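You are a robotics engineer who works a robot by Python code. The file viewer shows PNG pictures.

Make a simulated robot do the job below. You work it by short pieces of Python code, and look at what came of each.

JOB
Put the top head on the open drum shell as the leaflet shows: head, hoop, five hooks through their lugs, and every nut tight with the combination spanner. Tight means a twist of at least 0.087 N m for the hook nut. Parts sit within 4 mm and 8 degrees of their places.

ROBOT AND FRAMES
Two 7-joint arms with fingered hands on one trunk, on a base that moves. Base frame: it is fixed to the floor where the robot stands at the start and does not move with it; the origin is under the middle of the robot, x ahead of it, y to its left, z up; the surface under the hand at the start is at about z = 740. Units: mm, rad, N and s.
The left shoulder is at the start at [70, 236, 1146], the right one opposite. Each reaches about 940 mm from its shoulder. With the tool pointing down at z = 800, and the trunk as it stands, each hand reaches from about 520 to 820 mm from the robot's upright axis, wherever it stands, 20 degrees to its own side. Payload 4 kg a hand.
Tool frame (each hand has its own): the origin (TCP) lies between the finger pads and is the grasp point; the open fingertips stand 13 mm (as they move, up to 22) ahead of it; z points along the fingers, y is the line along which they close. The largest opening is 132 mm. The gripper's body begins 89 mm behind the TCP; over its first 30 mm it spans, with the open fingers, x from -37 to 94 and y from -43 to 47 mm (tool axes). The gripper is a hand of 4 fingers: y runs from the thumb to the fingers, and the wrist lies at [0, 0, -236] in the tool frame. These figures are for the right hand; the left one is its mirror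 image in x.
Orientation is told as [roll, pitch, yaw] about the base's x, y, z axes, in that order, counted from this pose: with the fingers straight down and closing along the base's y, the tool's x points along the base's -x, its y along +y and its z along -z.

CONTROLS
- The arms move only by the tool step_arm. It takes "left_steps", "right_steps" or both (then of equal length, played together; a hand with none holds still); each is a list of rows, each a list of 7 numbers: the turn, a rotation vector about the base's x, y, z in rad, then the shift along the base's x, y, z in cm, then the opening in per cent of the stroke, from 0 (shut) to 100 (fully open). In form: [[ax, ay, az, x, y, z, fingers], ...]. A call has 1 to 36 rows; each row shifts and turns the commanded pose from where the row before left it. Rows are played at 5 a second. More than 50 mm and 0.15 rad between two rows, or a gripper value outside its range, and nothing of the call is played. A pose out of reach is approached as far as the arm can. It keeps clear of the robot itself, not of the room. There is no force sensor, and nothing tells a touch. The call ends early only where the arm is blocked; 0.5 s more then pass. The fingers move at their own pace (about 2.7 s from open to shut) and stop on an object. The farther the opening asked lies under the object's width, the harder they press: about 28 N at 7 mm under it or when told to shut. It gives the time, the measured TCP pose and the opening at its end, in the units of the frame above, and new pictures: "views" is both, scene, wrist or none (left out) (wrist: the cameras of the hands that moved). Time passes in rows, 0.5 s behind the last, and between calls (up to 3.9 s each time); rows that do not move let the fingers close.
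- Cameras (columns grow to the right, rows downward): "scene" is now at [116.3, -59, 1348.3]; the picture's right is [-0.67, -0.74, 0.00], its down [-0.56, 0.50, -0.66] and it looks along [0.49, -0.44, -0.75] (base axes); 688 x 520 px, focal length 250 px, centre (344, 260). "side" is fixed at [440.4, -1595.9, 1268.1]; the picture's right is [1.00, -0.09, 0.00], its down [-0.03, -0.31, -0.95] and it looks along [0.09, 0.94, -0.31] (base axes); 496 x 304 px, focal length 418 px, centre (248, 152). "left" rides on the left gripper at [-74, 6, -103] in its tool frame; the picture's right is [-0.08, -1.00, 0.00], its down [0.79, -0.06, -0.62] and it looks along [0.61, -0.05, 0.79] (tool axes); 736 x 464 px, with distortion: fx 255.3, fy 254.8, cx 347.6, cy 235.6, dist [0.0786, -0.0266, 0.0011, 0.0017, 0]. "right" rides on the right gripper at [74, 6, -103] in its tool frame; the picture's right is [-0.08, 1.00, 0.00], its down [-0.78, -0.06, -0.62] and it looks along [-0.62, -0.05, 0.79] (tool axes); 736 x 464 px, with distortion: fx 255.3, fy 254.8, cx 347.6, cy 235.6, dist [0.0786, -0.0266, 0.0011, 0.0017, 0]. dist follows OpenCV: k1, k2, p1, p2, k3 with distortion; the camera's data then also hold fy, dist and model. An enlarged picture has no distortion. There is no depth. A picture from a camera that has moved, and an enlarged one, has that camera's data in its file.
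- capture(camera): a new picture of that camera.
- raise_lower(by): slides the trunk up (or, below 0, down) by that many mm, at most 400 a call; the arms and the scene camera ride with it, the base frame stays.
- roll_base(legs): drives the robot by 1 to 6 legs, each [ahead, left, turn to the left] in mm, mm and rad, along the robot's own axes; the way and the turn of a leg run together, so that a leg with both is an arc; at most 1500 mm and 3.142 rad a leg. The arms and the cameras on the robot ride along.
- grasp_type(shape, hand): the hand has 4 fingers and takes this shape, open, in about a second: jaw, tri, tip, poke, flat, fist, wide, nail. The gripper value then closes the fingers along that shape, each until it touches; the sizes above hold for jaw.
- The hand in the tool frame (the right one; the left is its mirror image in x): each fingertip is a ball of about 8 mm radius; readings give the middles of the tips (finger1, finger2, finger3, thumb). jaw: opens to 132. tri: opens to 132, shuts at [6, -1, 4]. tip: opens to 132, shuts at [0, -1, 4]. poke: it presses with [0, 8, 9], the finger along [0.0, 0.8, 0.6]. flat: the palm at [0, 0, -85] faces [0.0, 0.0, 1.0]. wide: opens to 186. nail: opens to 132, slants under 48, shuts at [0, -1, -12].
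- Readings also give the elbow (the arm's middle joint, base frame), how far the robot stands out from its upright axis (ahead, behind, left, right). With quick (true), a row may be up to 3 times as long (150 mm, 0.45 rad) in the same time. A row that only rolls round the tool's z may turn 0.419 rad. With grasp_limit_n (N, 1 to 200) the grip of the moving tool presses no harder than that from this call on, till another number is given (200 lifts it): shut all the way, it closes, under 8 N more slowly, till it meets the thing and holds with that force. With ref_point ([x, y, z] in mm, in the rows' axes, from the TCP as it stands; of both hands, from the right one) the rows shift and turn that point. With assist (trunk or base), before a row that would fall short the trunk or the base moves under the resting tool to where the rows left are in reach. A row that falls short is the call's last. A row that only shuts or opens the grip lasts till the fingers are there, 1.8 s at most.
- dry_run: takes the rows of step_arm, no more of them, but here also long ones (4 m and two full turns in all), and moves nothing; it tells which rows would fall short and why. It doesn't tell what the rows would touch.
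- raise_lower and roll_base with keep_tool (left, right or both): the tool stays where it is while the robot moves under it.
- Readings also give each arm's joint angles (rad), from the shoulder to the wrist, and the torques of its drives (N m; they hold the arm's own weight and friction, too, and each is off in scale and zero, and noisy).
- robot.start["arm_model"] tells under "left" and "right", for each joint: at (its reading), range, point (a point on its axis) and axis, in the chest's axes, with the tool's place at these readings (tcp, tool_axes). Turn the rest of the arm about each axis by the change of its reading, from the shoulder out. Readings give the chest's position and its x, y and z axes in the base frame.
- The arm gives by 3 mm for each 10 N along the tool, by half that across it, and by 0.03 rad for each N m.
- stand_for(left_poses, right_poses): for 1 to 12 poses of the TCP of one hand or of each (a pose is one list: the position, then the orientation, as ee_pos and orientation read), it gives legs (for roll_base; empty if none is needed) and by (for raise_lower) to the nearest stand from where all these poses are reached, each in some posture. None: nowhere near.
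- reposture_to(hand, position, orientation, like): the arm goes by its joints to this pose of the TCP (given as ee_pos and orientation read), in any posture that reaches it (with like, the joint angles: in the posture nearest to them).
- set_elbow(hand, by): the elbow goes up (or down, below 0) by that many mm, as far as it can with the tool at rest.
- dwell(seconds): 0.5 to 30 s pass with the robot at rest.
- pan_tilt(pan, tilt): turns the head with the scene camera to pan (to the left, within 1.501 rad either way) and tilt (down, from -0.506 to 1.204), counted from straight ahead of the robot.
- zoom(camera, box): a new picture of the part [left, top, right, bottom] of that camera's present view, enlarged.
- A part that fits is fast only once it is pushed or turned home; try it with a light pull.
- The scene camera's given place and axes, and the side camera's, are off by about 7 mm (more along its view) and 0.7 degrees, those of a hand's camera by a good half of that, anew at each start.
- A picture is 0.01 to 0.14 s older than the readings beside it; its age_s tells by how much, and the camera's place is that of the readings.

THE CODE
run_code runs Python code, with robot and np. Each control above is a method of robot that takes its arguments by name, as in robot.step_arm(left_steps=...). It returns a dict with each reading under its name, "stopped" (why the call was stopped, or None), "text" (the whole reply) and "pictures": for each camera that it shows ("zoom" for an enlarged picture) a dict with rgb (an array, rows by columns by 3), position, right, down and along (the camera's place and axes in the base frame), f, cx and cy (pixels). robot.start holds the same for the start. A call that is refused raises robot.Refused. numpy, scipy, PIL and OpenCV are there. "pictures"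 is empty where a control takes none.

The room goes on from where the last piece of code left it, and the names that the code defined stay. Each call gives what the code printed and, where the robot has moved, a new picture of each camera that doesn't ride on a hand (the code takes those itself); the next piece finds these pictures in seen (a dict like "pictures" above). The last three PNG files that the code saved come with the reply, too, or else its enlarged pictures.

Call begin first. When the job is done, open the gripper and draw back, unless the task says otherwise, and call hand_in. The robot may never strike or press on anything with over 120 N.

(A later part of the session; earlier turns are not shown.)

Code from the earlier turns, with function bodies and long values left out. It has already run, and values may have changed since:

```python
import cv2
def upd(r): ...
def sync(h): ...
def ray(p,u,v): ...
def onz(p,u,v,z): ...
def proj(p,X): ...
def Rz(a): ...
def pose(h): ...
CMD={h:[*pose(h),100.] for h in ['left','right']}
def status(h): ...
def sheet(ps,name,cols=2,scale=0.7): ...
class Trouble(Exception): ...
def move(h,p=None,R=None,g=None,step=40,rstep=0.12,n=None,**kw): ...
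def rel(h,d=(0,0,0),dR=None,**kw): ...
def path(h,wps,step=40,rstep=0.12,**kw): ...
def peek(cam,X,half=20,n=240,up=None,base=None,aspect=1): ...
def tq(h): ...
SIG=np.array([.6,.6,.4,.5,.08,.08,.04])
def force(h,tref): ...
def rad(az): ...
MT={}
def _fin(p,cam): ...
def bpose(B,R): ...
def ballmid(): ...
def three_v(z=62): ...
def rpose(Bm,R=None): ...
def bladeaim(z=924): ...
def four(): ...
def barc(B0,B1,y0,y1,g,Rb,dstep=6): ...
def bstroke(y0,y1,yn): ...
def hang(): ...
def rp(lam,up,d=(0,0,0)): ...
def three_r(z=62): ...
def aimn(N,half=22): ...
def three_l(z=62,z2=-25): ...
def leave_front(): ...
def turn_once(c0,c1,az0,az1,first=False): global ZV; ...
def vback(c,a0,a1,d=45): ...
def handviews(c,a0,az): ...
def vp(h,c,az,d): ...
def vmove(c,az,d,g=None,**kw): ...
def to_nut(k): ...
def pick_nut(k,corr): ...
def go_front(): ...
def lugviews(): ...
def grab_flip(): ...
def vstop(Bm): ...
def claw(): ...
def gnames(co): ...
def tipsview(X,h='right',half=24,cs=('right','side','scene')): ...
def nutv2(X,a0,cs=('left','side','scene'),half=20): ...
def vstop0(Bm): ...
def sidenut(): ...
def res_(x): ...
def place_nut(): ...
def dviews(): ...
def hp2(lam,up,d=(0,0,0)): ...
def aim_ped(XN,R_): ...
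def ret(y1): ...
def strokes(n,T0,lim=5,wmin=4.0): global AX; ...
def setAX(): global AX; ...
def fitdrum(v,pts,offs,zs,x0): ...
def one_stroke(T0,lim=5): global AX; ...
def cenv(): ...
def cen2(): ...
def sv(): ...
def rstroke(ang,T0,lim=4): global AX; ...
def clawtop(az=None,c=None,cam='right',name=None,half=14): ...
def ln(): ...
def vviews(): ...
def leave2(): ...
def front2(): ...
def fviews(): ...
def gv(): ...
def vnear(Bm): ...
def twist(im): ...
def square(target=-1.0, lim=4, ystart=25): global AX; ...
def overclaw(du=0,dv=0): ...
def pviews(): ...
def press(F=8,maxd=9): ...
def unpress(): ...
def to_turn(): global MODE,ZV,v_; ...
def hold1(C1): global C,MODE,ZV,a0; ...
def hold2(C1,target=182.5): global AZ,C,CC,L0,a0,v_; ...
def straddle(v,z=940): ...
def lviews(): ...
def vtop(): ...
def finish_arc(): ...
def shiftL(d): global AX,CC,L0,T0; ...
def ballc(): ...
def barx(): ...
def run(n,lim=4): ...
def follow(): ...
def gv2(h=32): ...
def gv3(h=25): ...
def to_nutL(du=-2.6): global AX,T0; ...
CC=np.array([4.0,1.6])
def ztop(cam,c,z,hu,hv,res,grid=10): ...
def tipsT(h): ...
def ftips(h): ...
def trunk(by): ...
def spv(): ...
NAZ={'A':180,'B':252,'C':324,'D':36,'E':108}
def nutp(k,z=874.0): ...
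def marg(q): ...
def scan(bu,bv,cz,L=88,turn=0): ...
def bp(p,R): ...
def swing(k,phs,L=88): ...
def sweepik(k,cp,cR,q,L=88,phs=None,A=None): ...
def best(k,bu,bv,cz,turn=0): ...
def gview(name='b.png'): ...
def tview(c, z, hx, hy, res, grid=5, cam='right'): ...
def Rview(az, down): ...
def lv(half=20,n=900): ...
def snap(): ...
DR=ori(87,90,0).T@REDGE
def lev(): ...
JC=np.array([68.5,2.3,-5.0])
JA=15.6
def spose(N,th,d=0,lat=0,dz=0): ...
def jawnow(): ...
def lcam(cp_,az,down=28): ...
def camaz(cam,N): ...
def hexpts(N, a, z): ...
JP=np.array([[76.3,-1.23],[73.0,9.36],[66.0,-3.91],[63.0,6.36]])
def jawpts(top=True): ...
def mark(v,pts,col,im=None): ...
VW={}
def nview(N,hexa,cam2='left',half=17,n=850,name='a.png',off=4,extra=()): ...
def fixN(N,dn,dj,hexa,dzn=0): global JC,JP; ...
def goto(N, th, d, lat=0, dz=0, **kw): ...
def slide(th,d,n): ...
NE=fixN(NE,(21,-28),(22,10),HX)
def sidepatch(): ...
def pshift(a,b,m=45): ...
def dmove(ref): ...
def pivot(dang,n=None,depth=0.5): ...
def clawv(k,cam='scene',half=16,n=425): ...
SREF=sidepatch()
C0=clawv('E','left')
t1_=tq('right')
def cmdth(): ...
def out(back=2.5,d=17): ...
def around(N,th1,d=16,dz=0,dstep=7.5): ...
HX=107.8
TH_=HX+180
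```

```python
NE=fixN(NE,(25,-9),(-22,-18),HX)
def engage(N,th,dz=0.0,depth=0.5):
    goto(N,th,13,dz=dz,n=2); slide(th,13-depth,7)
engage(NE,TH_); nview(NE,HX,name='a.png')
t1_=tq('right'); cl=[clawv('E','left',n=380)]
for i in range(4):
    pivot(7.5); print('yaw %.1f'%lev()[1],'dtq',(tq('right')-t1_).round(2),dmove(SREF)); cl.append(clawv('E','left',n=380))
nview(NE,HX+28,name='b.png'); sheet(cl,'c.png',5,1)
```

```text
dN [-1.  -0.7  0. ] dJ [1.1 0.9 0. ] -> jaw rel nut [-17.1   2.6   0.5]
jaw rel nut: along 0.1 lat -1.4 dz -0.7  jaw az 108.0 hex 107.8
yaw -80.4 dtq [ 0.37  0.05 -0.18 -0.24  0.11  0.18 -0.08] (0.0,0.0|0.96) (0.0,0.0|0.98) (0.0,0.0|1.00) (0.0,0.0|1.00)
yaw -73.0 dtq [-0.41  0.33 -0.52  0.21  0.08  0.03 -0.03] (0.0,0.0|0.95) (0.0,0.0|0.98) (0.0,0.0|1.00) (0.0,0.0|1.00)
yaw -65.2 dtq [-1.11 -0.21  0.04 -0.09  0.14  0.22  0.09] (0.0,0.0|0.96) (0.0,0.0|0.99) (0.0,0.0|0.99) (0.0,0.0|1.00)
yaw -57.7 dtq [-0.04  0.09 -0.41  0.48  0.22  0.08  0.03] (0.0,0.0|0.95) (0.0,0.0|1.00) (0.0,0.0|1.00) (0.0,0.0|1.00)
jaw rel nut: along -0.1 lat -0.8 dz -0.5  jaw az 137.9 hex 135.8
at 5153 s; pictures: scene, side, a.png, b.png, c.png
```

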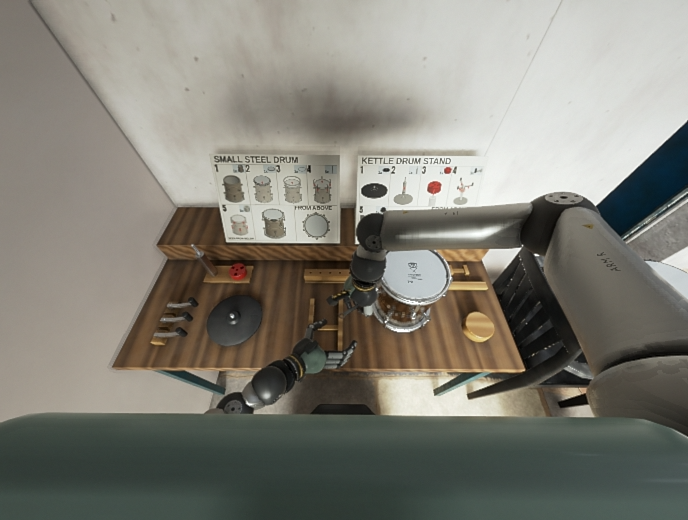

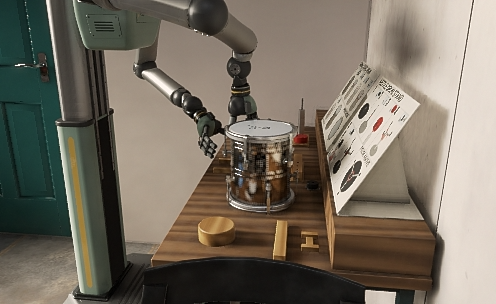

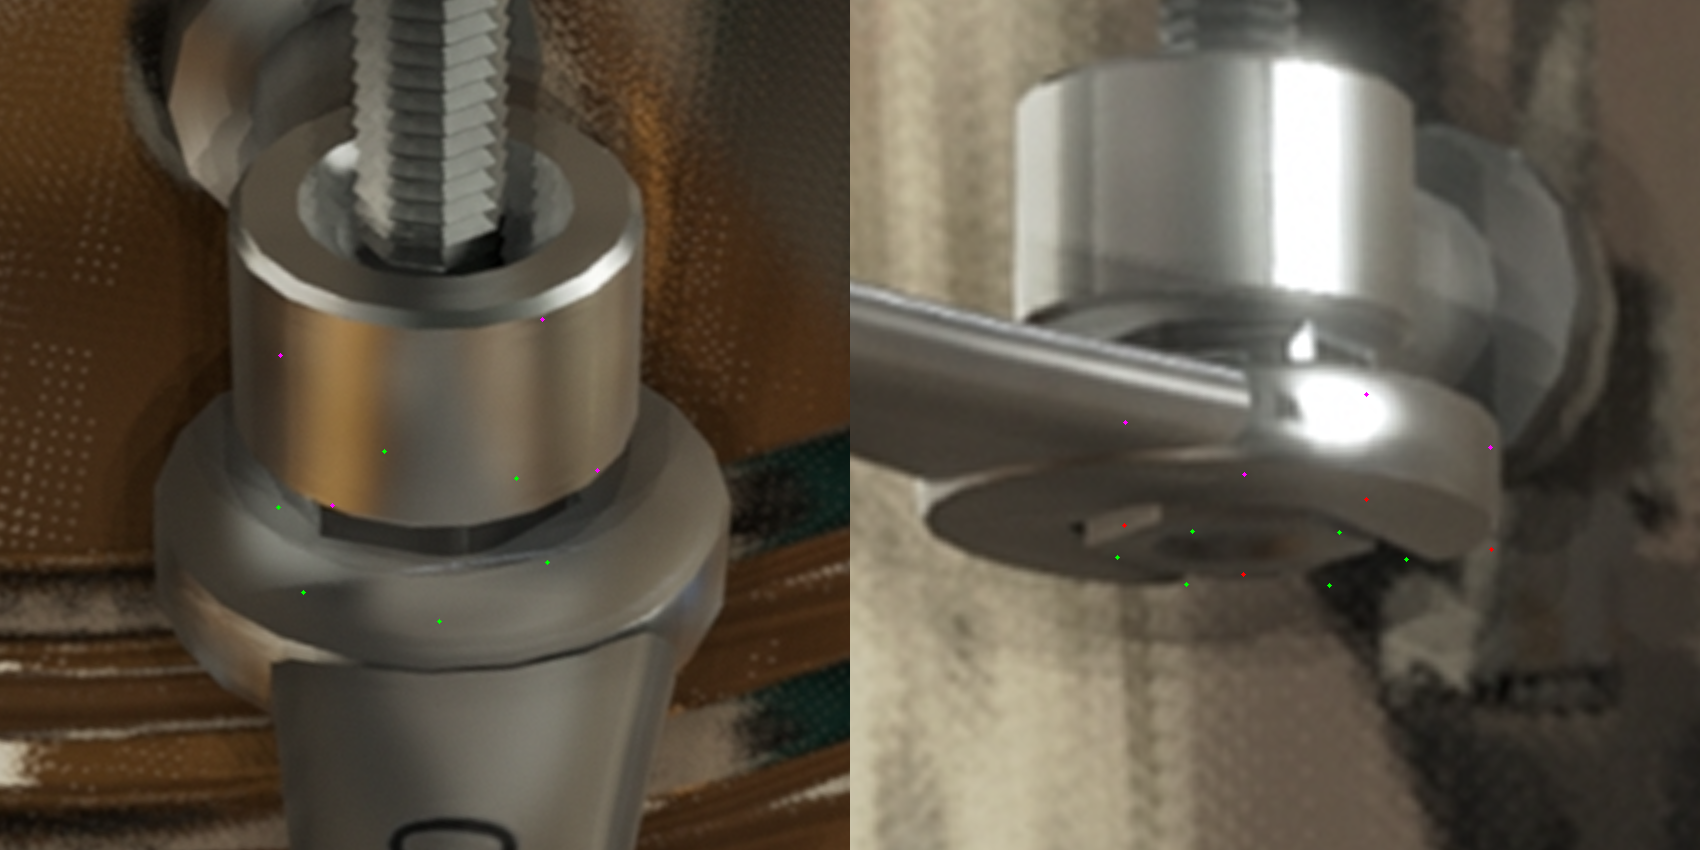

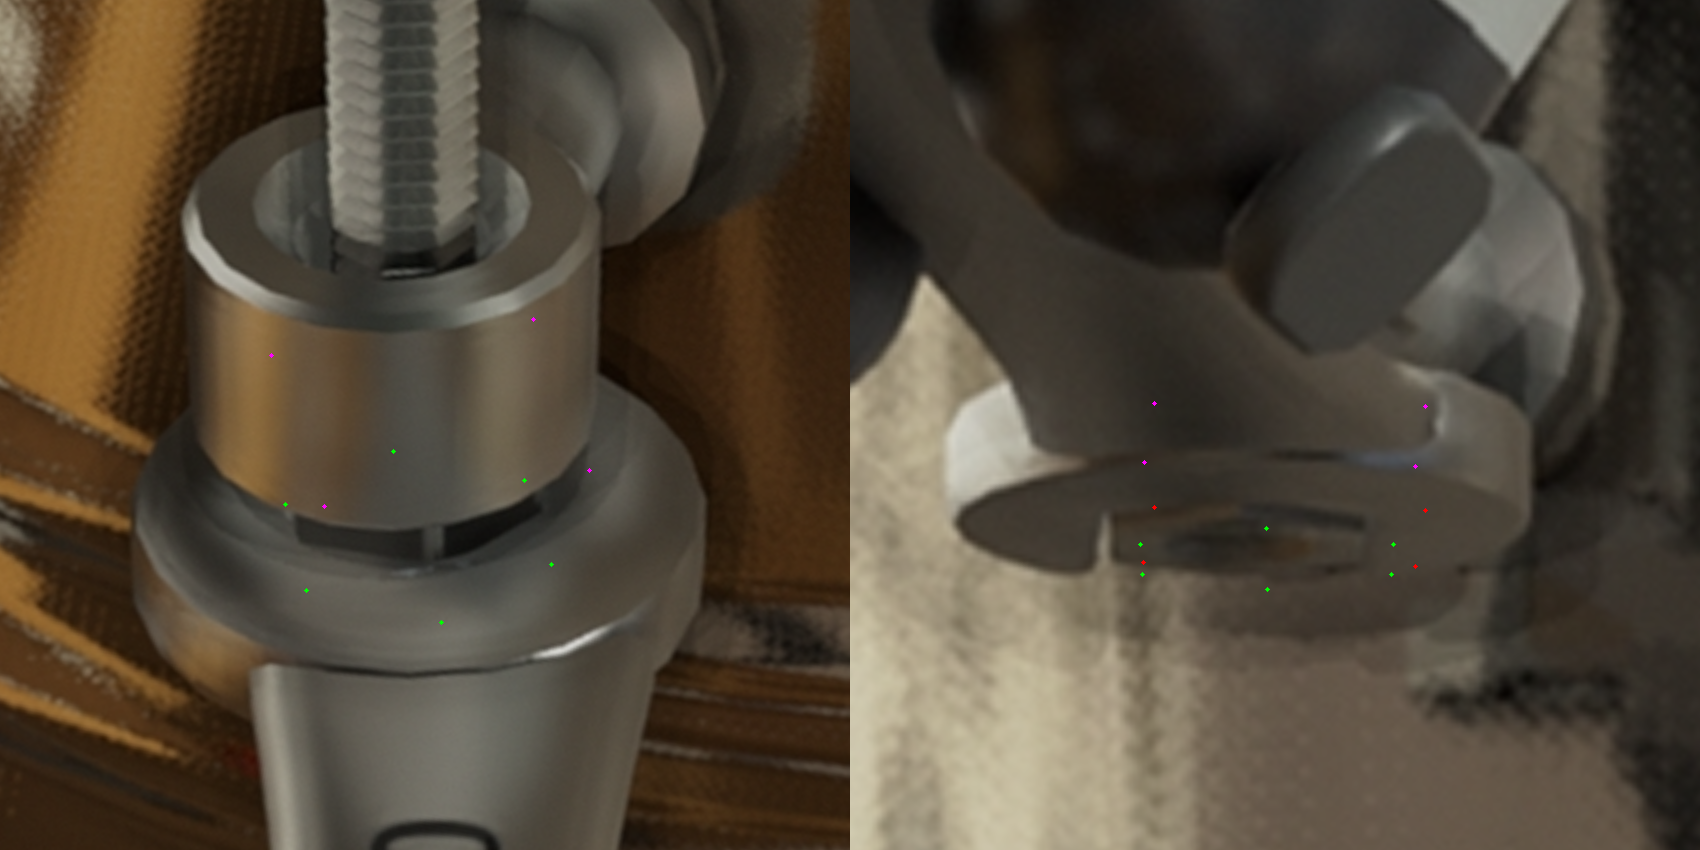

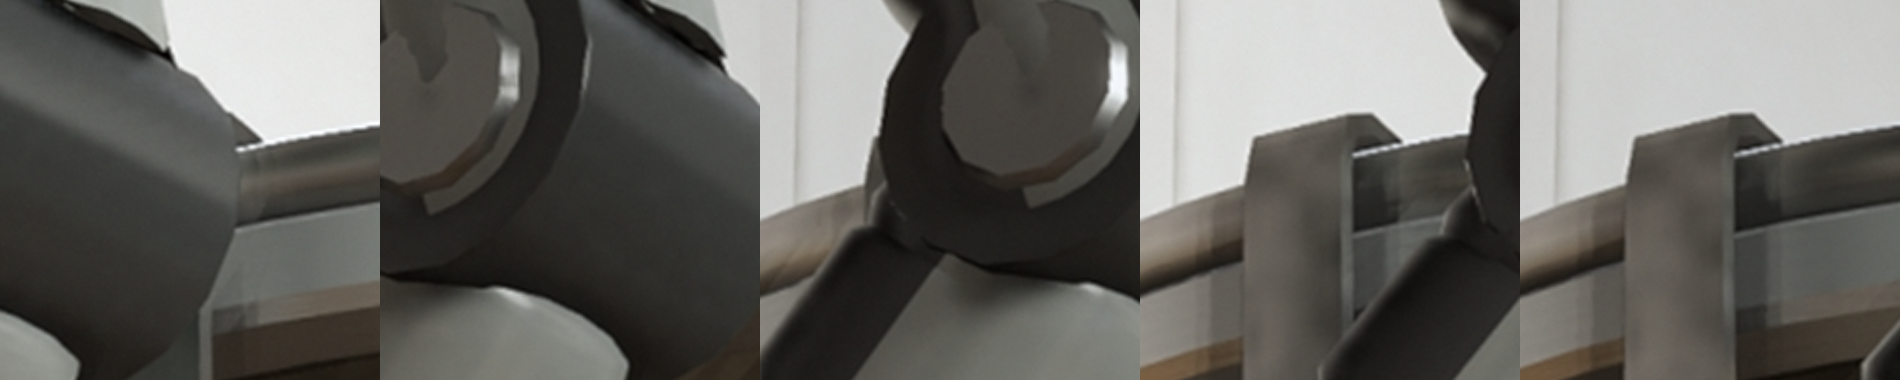

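```python
rel('right',[0,0,0.7],n=1,q=True)
for i in range(4):
    pivot(7.8); print('yaw %.1f'%lev()[1],'dtq',(tq('right')-t1_).round(2),dmove(SREF))
nview(NE,HX+59,name='b.png')
out(); HX=HX+59-60; TH_=HX+180; around(NE,TH_); nview(NE,HX)
def ctop(k,cam='scene'): 
    im=clawtop(NAZ[k],CC,cam); return im
ct=ctop('E'); print(twist(ct)); sheet([ct,clawv('E','left',n=560)],'c.png',2,1)
```

```text
yaw -49.9 dtq [-1.29  0.37 -0.08  0.66  0.45 -0.04  0.06] (0.0,0.0|0.99) (0.0,0.0|1.00) (0.0,0.0|1.00) (0.0,0.0|1.00)
yaw -42.1 dtq [-0.29  0.46 -0.14  0.49  0.35 -0.03  0.09] (0.0,0.0|0.99) (0.0,0.0|1.00) (0.0,0.0|1.00) (0.0,0.0|1.00)
yaw -34.3 dtq [-0.94  0.29 -0.23  1.39  0.6   0.32  0.05] (0.0,0.0|0.98) (0.0,0.0|1.00) (0.0,0.0|1.00) (0.0,0.0|1.00)
yaw -26.5 dtq [-1.52 -0.77  0.57  0.27  0.43  0.19  0.12] (0.0,0.0|0.98) (0.0,0.0|0.99) (0.0,0.0|1.00) (0.0,0.0|1.00)
jaw rel nut: along 0.4 lat -1.4 dz 0.6  jaw az 169.1 hex 166.8
right pos [-36.6 183.9 877.5] rpy [  5.4   0.1 -88.8] w 7.0 | err [ 0.7 -0.4 -1.8] [ 0.1 -0.4 -0. ] g 0 q [ 1.32  0.24 -1.75  1.6  -1.32 -0.34  2.91] t 5161.3
jaw rel nut: along -15.4 lat 0.4 dz -1.8  jaw az 106.8 hex 106.8
(nan, nan, nan)
at 5161 s; pictures: scene, side, b.png, a.png, c.png
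```

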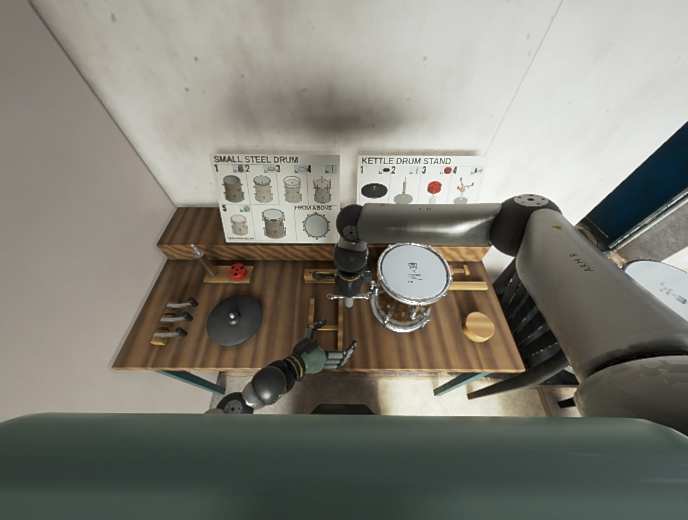

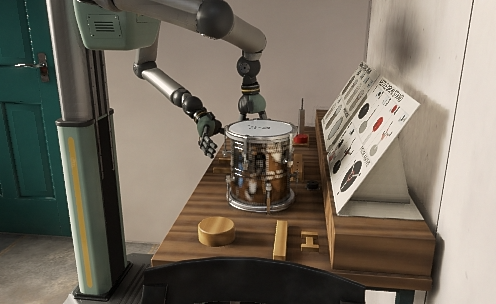

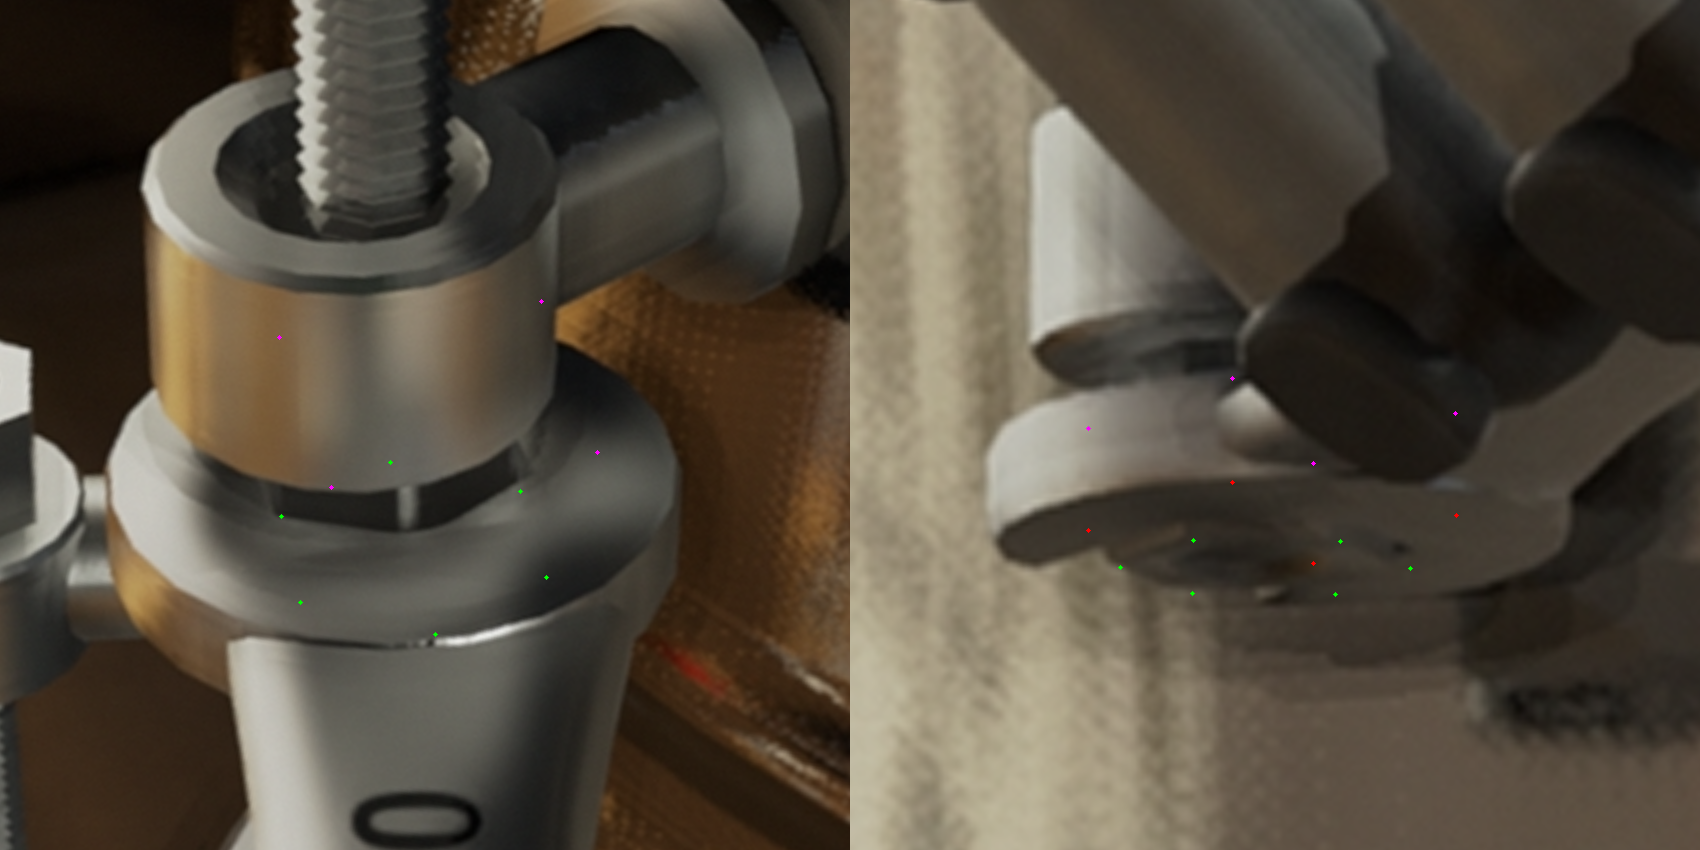

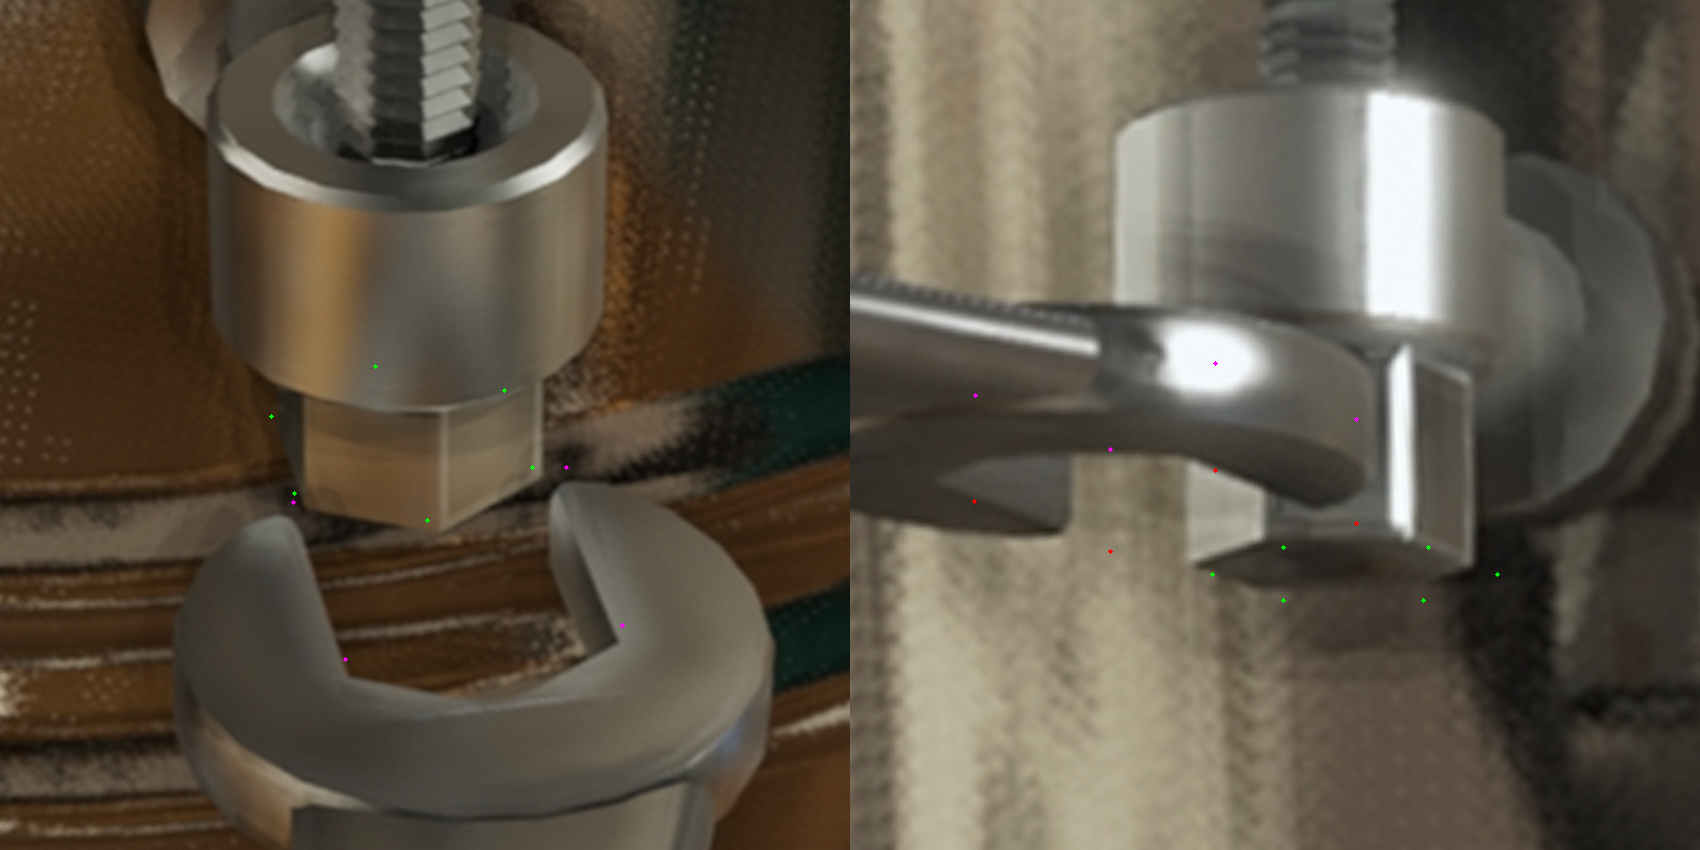

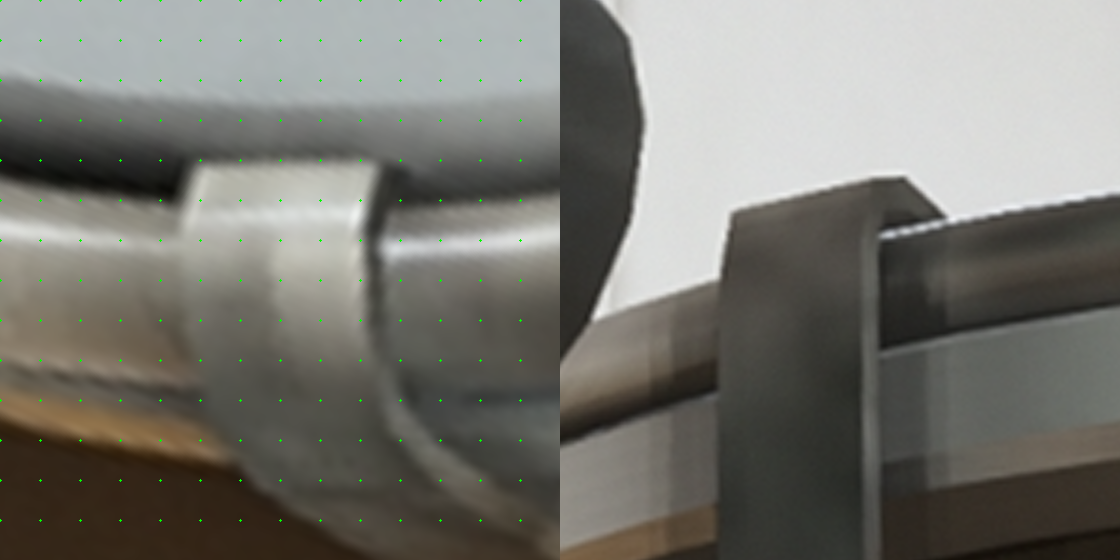

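```python
def lev():
    p_,R_=CMD['right'][0].copy(),CMD['right'][1]; x_=-(R_@DR.T)[:,0]; return p_,np.degrees(np.arctan2(x_[1],x_[0]))
_fin0=_fin
def _fin(p,cam):
    p=_fin0(p,cam)
    if cam=='right' and USECMD:
        tp_,tR=CMD['right'][0],CMD['right'][1]; p['position']=tp_+tR@MT[cam][0]; p['right'],p['down'],p['along']=(tR@MT[cam][1]).T
    return p
USECMD=True
def goto(N,th,d,lat=0,dz=0,**kw): return move('right',*spose(N,th,d,lat,dz),q=True,**kw)
def around(N,th1,d=16,dz=0,dstep=7.5):
    J_,th_=jawnow(); dth=(th1-th_+180)%360-180; n=max(1,int(np.ceil(abs(dth)/dstep)))
    d0=np.linalg.norm((J_-N)[:2]); path('right',[(*spose(N,th_+dth*(i+1)/n,d0+(d-d0)*(i+1)/n,0,dz),None,1) for i in range(n)])
goto(NE,TH_,16,dz=1.2,n=2); status('right'); nview(NE,HX)
```

```text
right pos [-36.4 184.1 879.6] rpy [  5.6   0.1 -88.7] w 7.0 | err [ 0.8 -0.2 -0.9] [ 0.1 -0.6  0.1] g 0 q [ 1.32  0.24 -1.75  1.61 -1.32 -0.34  2.91] t 5162.2
jaw rel nut: along -16.0 lat -0.0 dz 1.2  jaw az 106.8 hex 106.8
at 5162 s; pictures: scene, side, a.png
```

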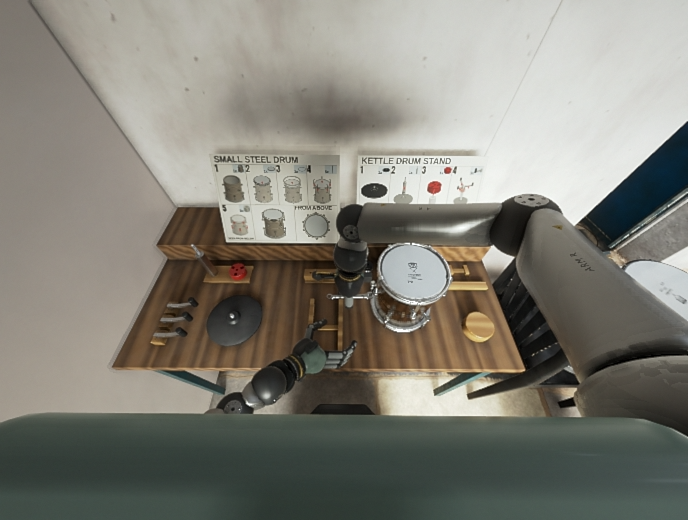

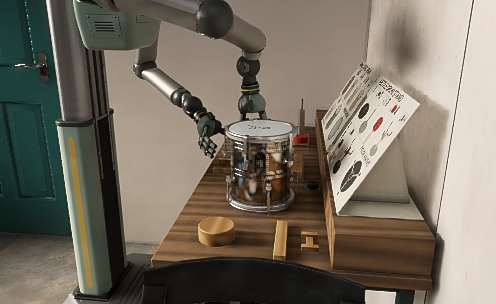

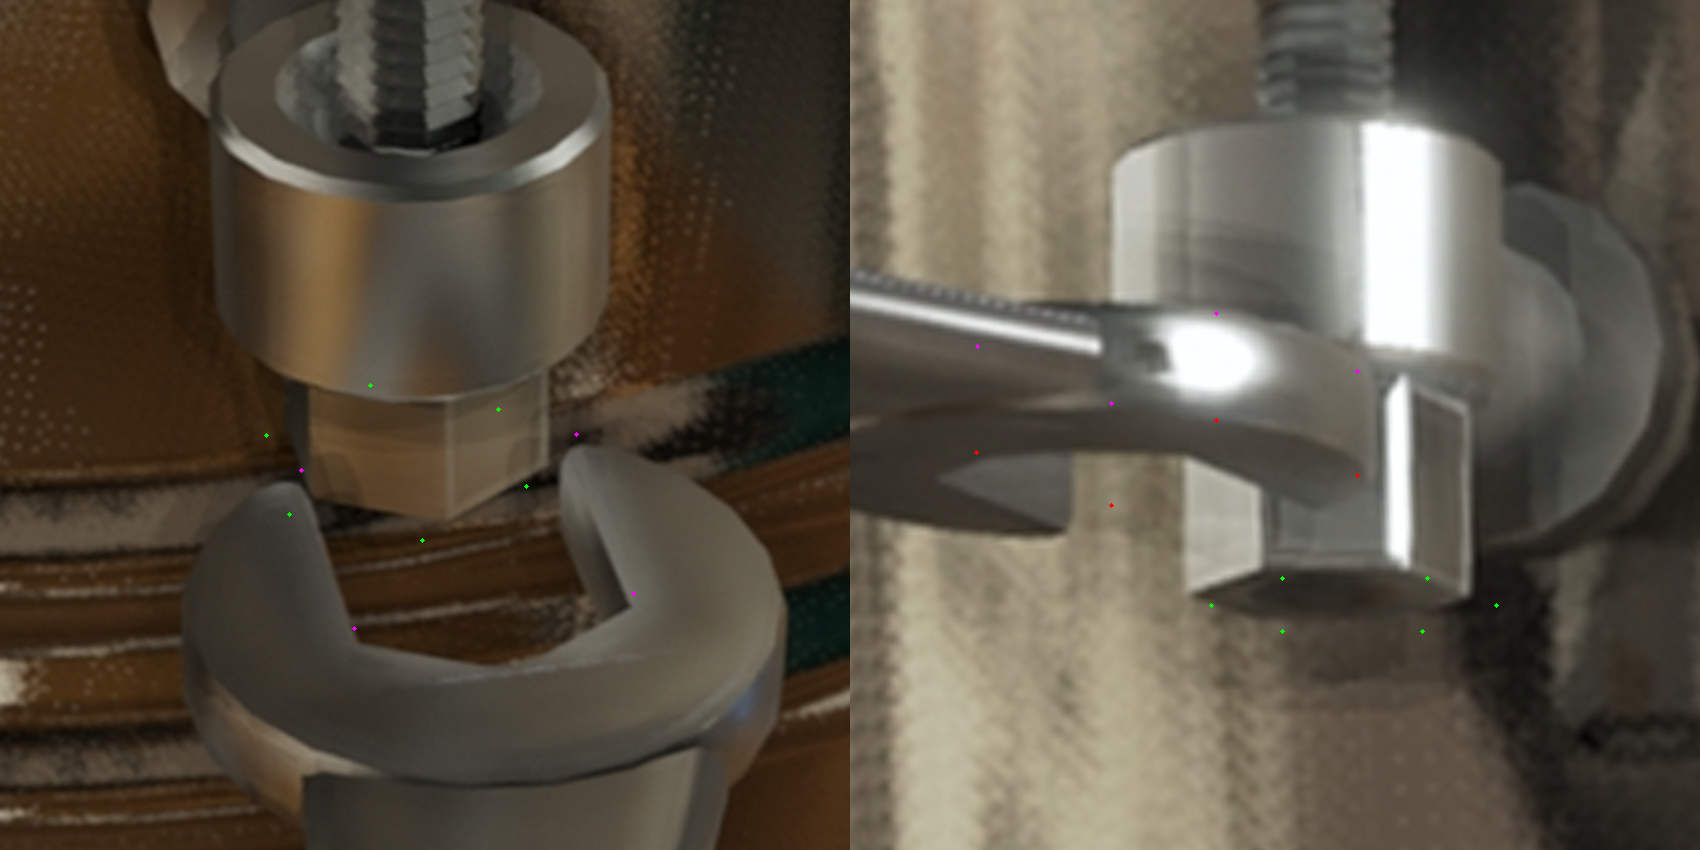

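```python
def jawpts(top=True):
    p_,yw=lev(); return np.array([p_+Rz(yw)@[a,b,JC[2]+(2.15 if top else -2.05)] for a,b in JP])
def nview(N,hexa,cam2='left',half=17,n=850,name='a.png',extra=()):
    J_,th_=jawnow(); c_=np.array(N)+0.4*(J_-N)+[0,0,2]; ims=[]
    for cam in ('right',cam2):
        v=peek(cam,c_,half,n); VW[cam]=v; im=mark(v,hexpts(N,hexa,N[2]-3.7),(0,255,0)); im=mark(v,jawpts(True),(255,0,255),im)
        if cam!='right': im=mark(v,jawpts(False),(255,0,0),im)
        ims.append(im)
    if name: sheet(ims+list(extra),name,2,1)
    d_=Rz(-th_)@(J_-N); print('jaw rel nut: along %.1f lat %.1f dz %.1f  jaw az %.1f hex %.1f'%(*d_,(th_+180)%360,hexa)); return ims
def fixN(N,dn,dj,dh=None):
    # dn, dj: pixel offsets of nut and jaw from their marks in the right view; dh: by how many mm the nut stands higher against the jaw than marked (second view); None: keep the nut's height
    global JP,JC
    v=VW['right']; p_,yw=lev(); b=jawpts().mean(0); u_,w_=proj(v,b[None])[0]; o,d=ray(v,u_+dj[0],w_+dj[1]); nx=rad(yw)
    dJ=Rz(-yw)@(o+d*((b-o)@nx)/(d@nx)-b); JP=JP+dJ[:2]; JC=JC+dJ
    dzn=0 if dh is None else dh+dJ[2]
    a=N+[0,0,-3.7]+rad(camaz('right',N))*5; u_,w_=proj(v,a[None])[0]; dN=onz(v,u_+dn[0],w_+dn[1],a[2]+dzn)-a
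    N2=N+dN; J_,th_=jawnow(); print('dN',dN.round(1),'dJ',dJ.round(1),'JC',JC.round(1),'-> jaw rel nut',(Rz(-th_)@(J_-N2)).round(1)); return N2
def dmax(ref):
    now=sidepatch(); s=[pshift(a,b) for a,b in zip(ref,now)]; return max([np.hypot(a,b) for a,b,c in s if c>0.85]+[0]),' '.join('(%.1f,%.1f|%.2f)'%q for q in s)
def stroke(total,dstep=7.5,stop=0.7):
    ref=sidepatch(); t1_=tq('right'); n=int(np.ceil(total/dstep)); done=0
    for i in range(n):
        pivot(total/n); done+=total/n; m,s=dmax(ref); print('az %.1f'%((cmdth()+180)%360),(tq('right')-t1_).round(2),s)
        if m>stop: print('DRUM MOVED'); break
    return done
NE=fixN(NE,(24,-18),(0,14),1.55)
engage(NE,TH_,dz=0.2); a_=nview(NE,HX,n=600,name=None)
dn_=stroke(61); b_=nview(NE,HX+dn_-2,n=600,name=None); sheet(a_+b_,'b.png',2,1)
```

```text
dN [-1.  -0.1  0.9] dJ [ 0.  -0.  -0.7] JC [69.   2.3 -5.7] -> jaw rel nut [-15.8   1.   -0.3]
jaw rel nut: along -0.5 lat 0.0 dz 0.2  jaw az 106.8 hex 106.8
az 113.6 [ 0.03 -0.27 -0.27 -0.65 -0.19  0.07 -0.07] (0.0,0.0|1.00) (0.0,0.0|1.00) (0.0,0.0|1.00) (0.0,0.0|1.00)
az 120.4 [-0.53  0.9  -0.47 -0.34 -0.15  0.08 -0.04] (0.0,0.0|0.99) (0.0,0.0|1.00) (0.0,0.0|1.00) (0.0,0.0|0.99)
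az 127.1 [-0.97 -0.04 -0.77 -0.96 -0.47 -0.02  0.  ] (0.0,0.0|0.99) (0.0,0.0|1.00) (0.0,0.0|0.99) (0.0,0.0|0.99)
az 133.9 [ 0.03  1.27 -1.25 -0.81 -0.5  -0.2  -0.02] (0.0,0.0|0.99) (0.0,0.0|0.99) (0.0,0.0|0.99) (0.0,0.0|0.99)
az 140.7 [-0.67  0.81 -0.78 -0.86 -0.56 -0.25  0.01] (0.0,0.0|0.98) (0.0,0.0|0.98) (0.0,0.0|0.99) (0.0,0.0|0.99)
az 147.5 [-0.34  1.25 -1.12 -0.95 -0.47 -0.13 -0.06] (0.0,0.0|0.94) (0.0,0.0|0.98) (0.0,0.0|0.99) (0.0,0.0|0.99)
az 154.2 [-1.13  0.84 -0.8  -1.22 -0.48 -0.04  0.11] (0.0,0.0|0.92) (0.0,0.0|0.97) (0.0,0.0|0.99) (0.0,0.0|0.99)
az 161.0 [-1.76  0.8  -0.68 -0.3  -0.1   0.21 -0.04] (0.0,0.0|0.90) (0.0,0.0|0.97) (0.0,0.0|0.99) (0.0,0.0|0.99)
az 167.8 [-1.02  0.76 -0.57 -0.77 -0.48 -0.11  0.06] (0.0,0.0|0.89) (0.0,0.0|0.96) (0.0,0.0|0.99) (0.0,0.0|0.99)
jaw rel nut: along -0.5 lat -0.0 dz 0.2  jaw az 167.8 hex 165.8
at 5174 s; pictures: scene, side, b.png
```

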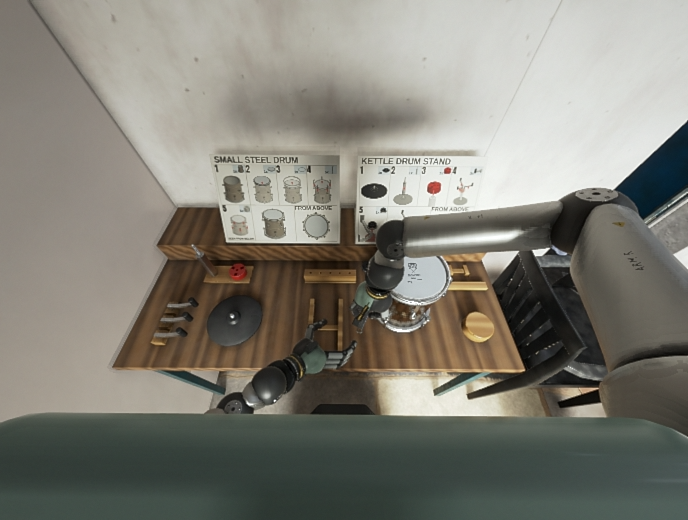

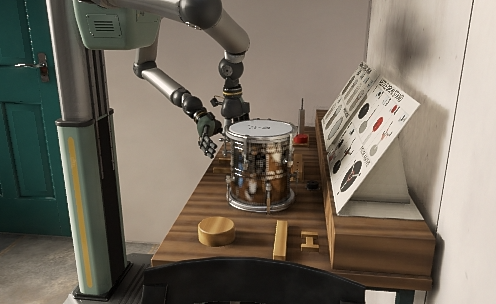

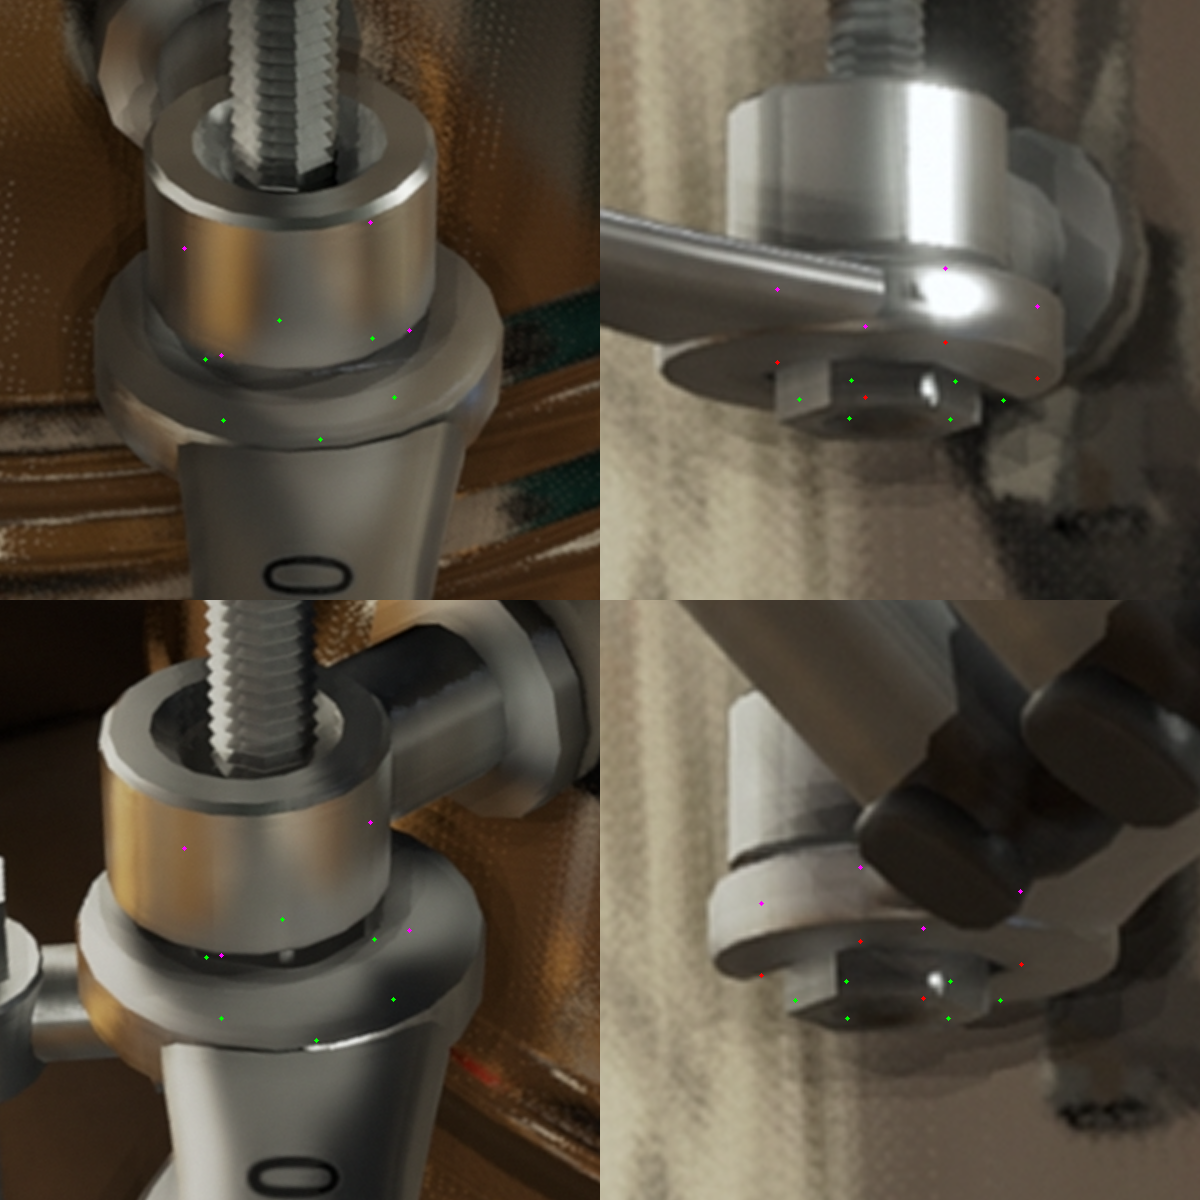

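```python
out(); HX=HX+59-60; TH_=HX+180; around(NE,TH_,dz=0.2); nview(NE,HX); sheet([ctop('E'),clawv('E','left',n=560)],'c.png',2,1)
```

```text
right pos [-34.8 185.8 880. ] rpy [  5.    0.2 -89.9] w 6.1 | err [ 1.9  1.5 -1. ] [ 0.2 -0.  -0.1] g 0 q [ 1.32  0.24 -1.74  1.6  -1.33 -0.33  2.92] t 5178.3
jaw rel nut: along -16.0 lat -0.0 dz 0.2  jaw az 105.8 hex 105.8
at 5178 s; pictures: scene, side, a.png, c.png
```

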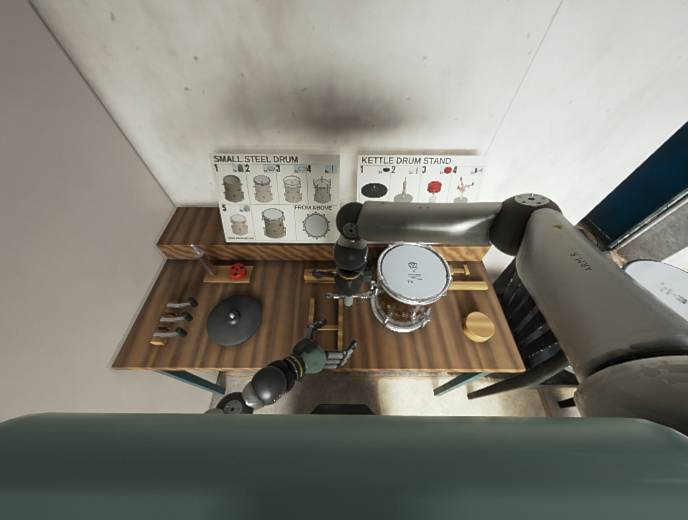

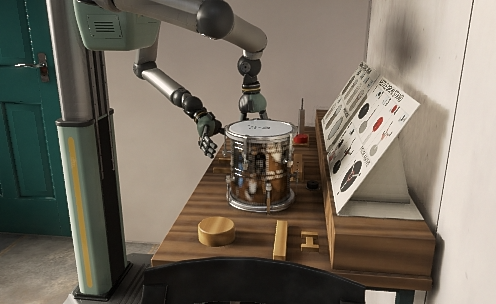

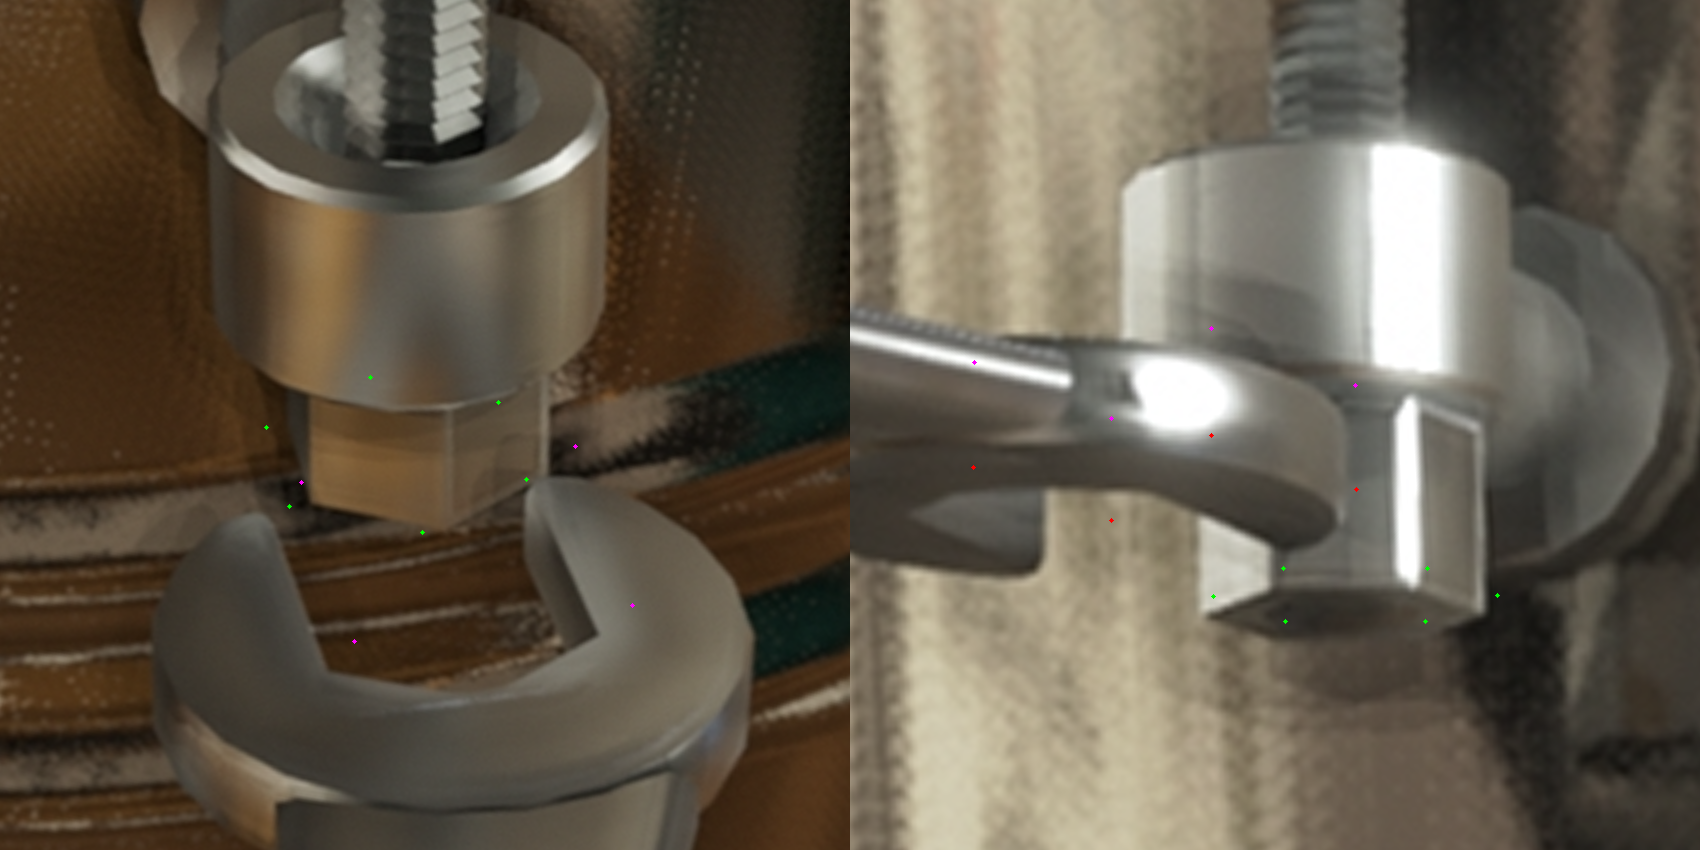

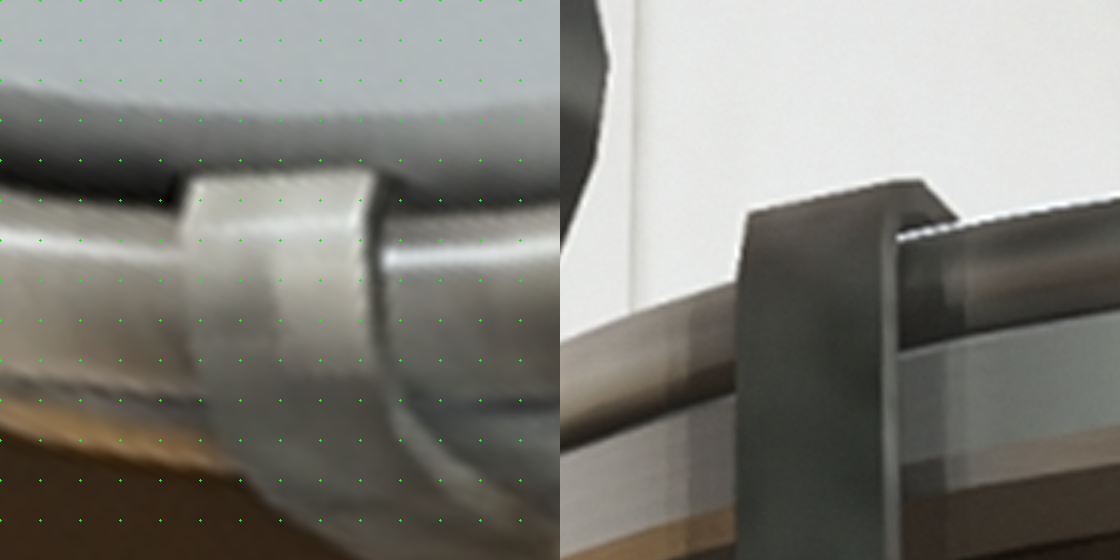

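```python
def tqs(k=3):
    o=[tq('right')]
    for i in range(k-1): upd(robot.dwell(seconds=0.5)); o.append(tq('right'))
    return np.array(o)
print(tqs(6).round(3))
def airstroke(N,th0,total=61,n=9,d=16,dz=0.2):
    o=[]
    for i in range(n):
        path('right',[(*spose(N,th0+total*(i+(j+1)/3)/n,d,0,dz),None,1) for j in range(3)],q=True); o.append(tq('right'))
    path('right',[(*spose(N,th0+total*(1-(j+1)/8),d,0,dz),None,1) for j in range(8)],q=True)
    return np.array(o)
B1_=airstroke(NE,TH_); B2_=airstroke(NE,TH_)
np.set_printoptions(linewidth=160,suppress=True); print(B1_.round(3)); print(B2_.round(3)); print((B1_-B2_).std(0)/1.414)
```

```text
[[19.79  0.63 10.06  1.47  0.05  0.05  0.14]
 [20.28  1.22 10.21  1.79 -0.03  0.15  0.17]
 [19.94  1.06  9.97  1.4  -0.13  0.12  0.2 ]
 [19.95  0.47 10.18  1.48 -0.09  0.18  0.15]
 [19.98  0.32  9.88  1.38 -0.09  0.09  0.14]
 [19.72  0.79  9.93  1.58 -0.07  0.14  0.19]]
[[20.23  0.5   9.87  1.32  0.01  0.27  0.18]
 [19.76  0.75  9.44  1.33  0.07  0.24  0.14]
 [19.67  1.36  9.87  1.86 -0.1   0.1   0.11]
 [18.51  0.51  9.75  1.45 -0.02  0.29  0.14]
 [19.12  0.98  9.95  1.72 -0.02  0.28  0.13]
 [19.36  1.58 10.01  1.66 -0.08  0.27  0.21]
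 [18.96  1.36  9.86  1.76 -0.01  0.15  0.17]
 [18.44  1.13  9.58  1.48 -0.11  0.27  0.11]
 [18.13  0.87  9.61  1.42  0.06  0.35  0.11]]
[[20.27  0.44  9.68  1.27 -0.15  0.18  0.14]
 [19.78  1.61  9.71  1.   -0.02  0.25  0.1 ]
 [19.51  0.84 10.09  1.45  0.02  0.3   0.14]
 [19.13  1.3   9.67  1.73 -0.08  0.23  0.17]
 [18.87  1.59  9.49  1.74  0.09  0.25  0.15]
 [18.52  1.34 10.1   1.87  0.03  0.27  0.14]
 [19.07  1.72  9.54  1.59  0.06  0.18  0.07]
 [18.46  1.7  10.1   1.77  0.13  0.35  0.13]
 [18.53  1.5   9.8   1.36  0.11  0.18  0.09]]
[0.274 0.327 0.209 0.169 0.083 0.07  0.032]
at 5202 s; pictures: scene, side
```

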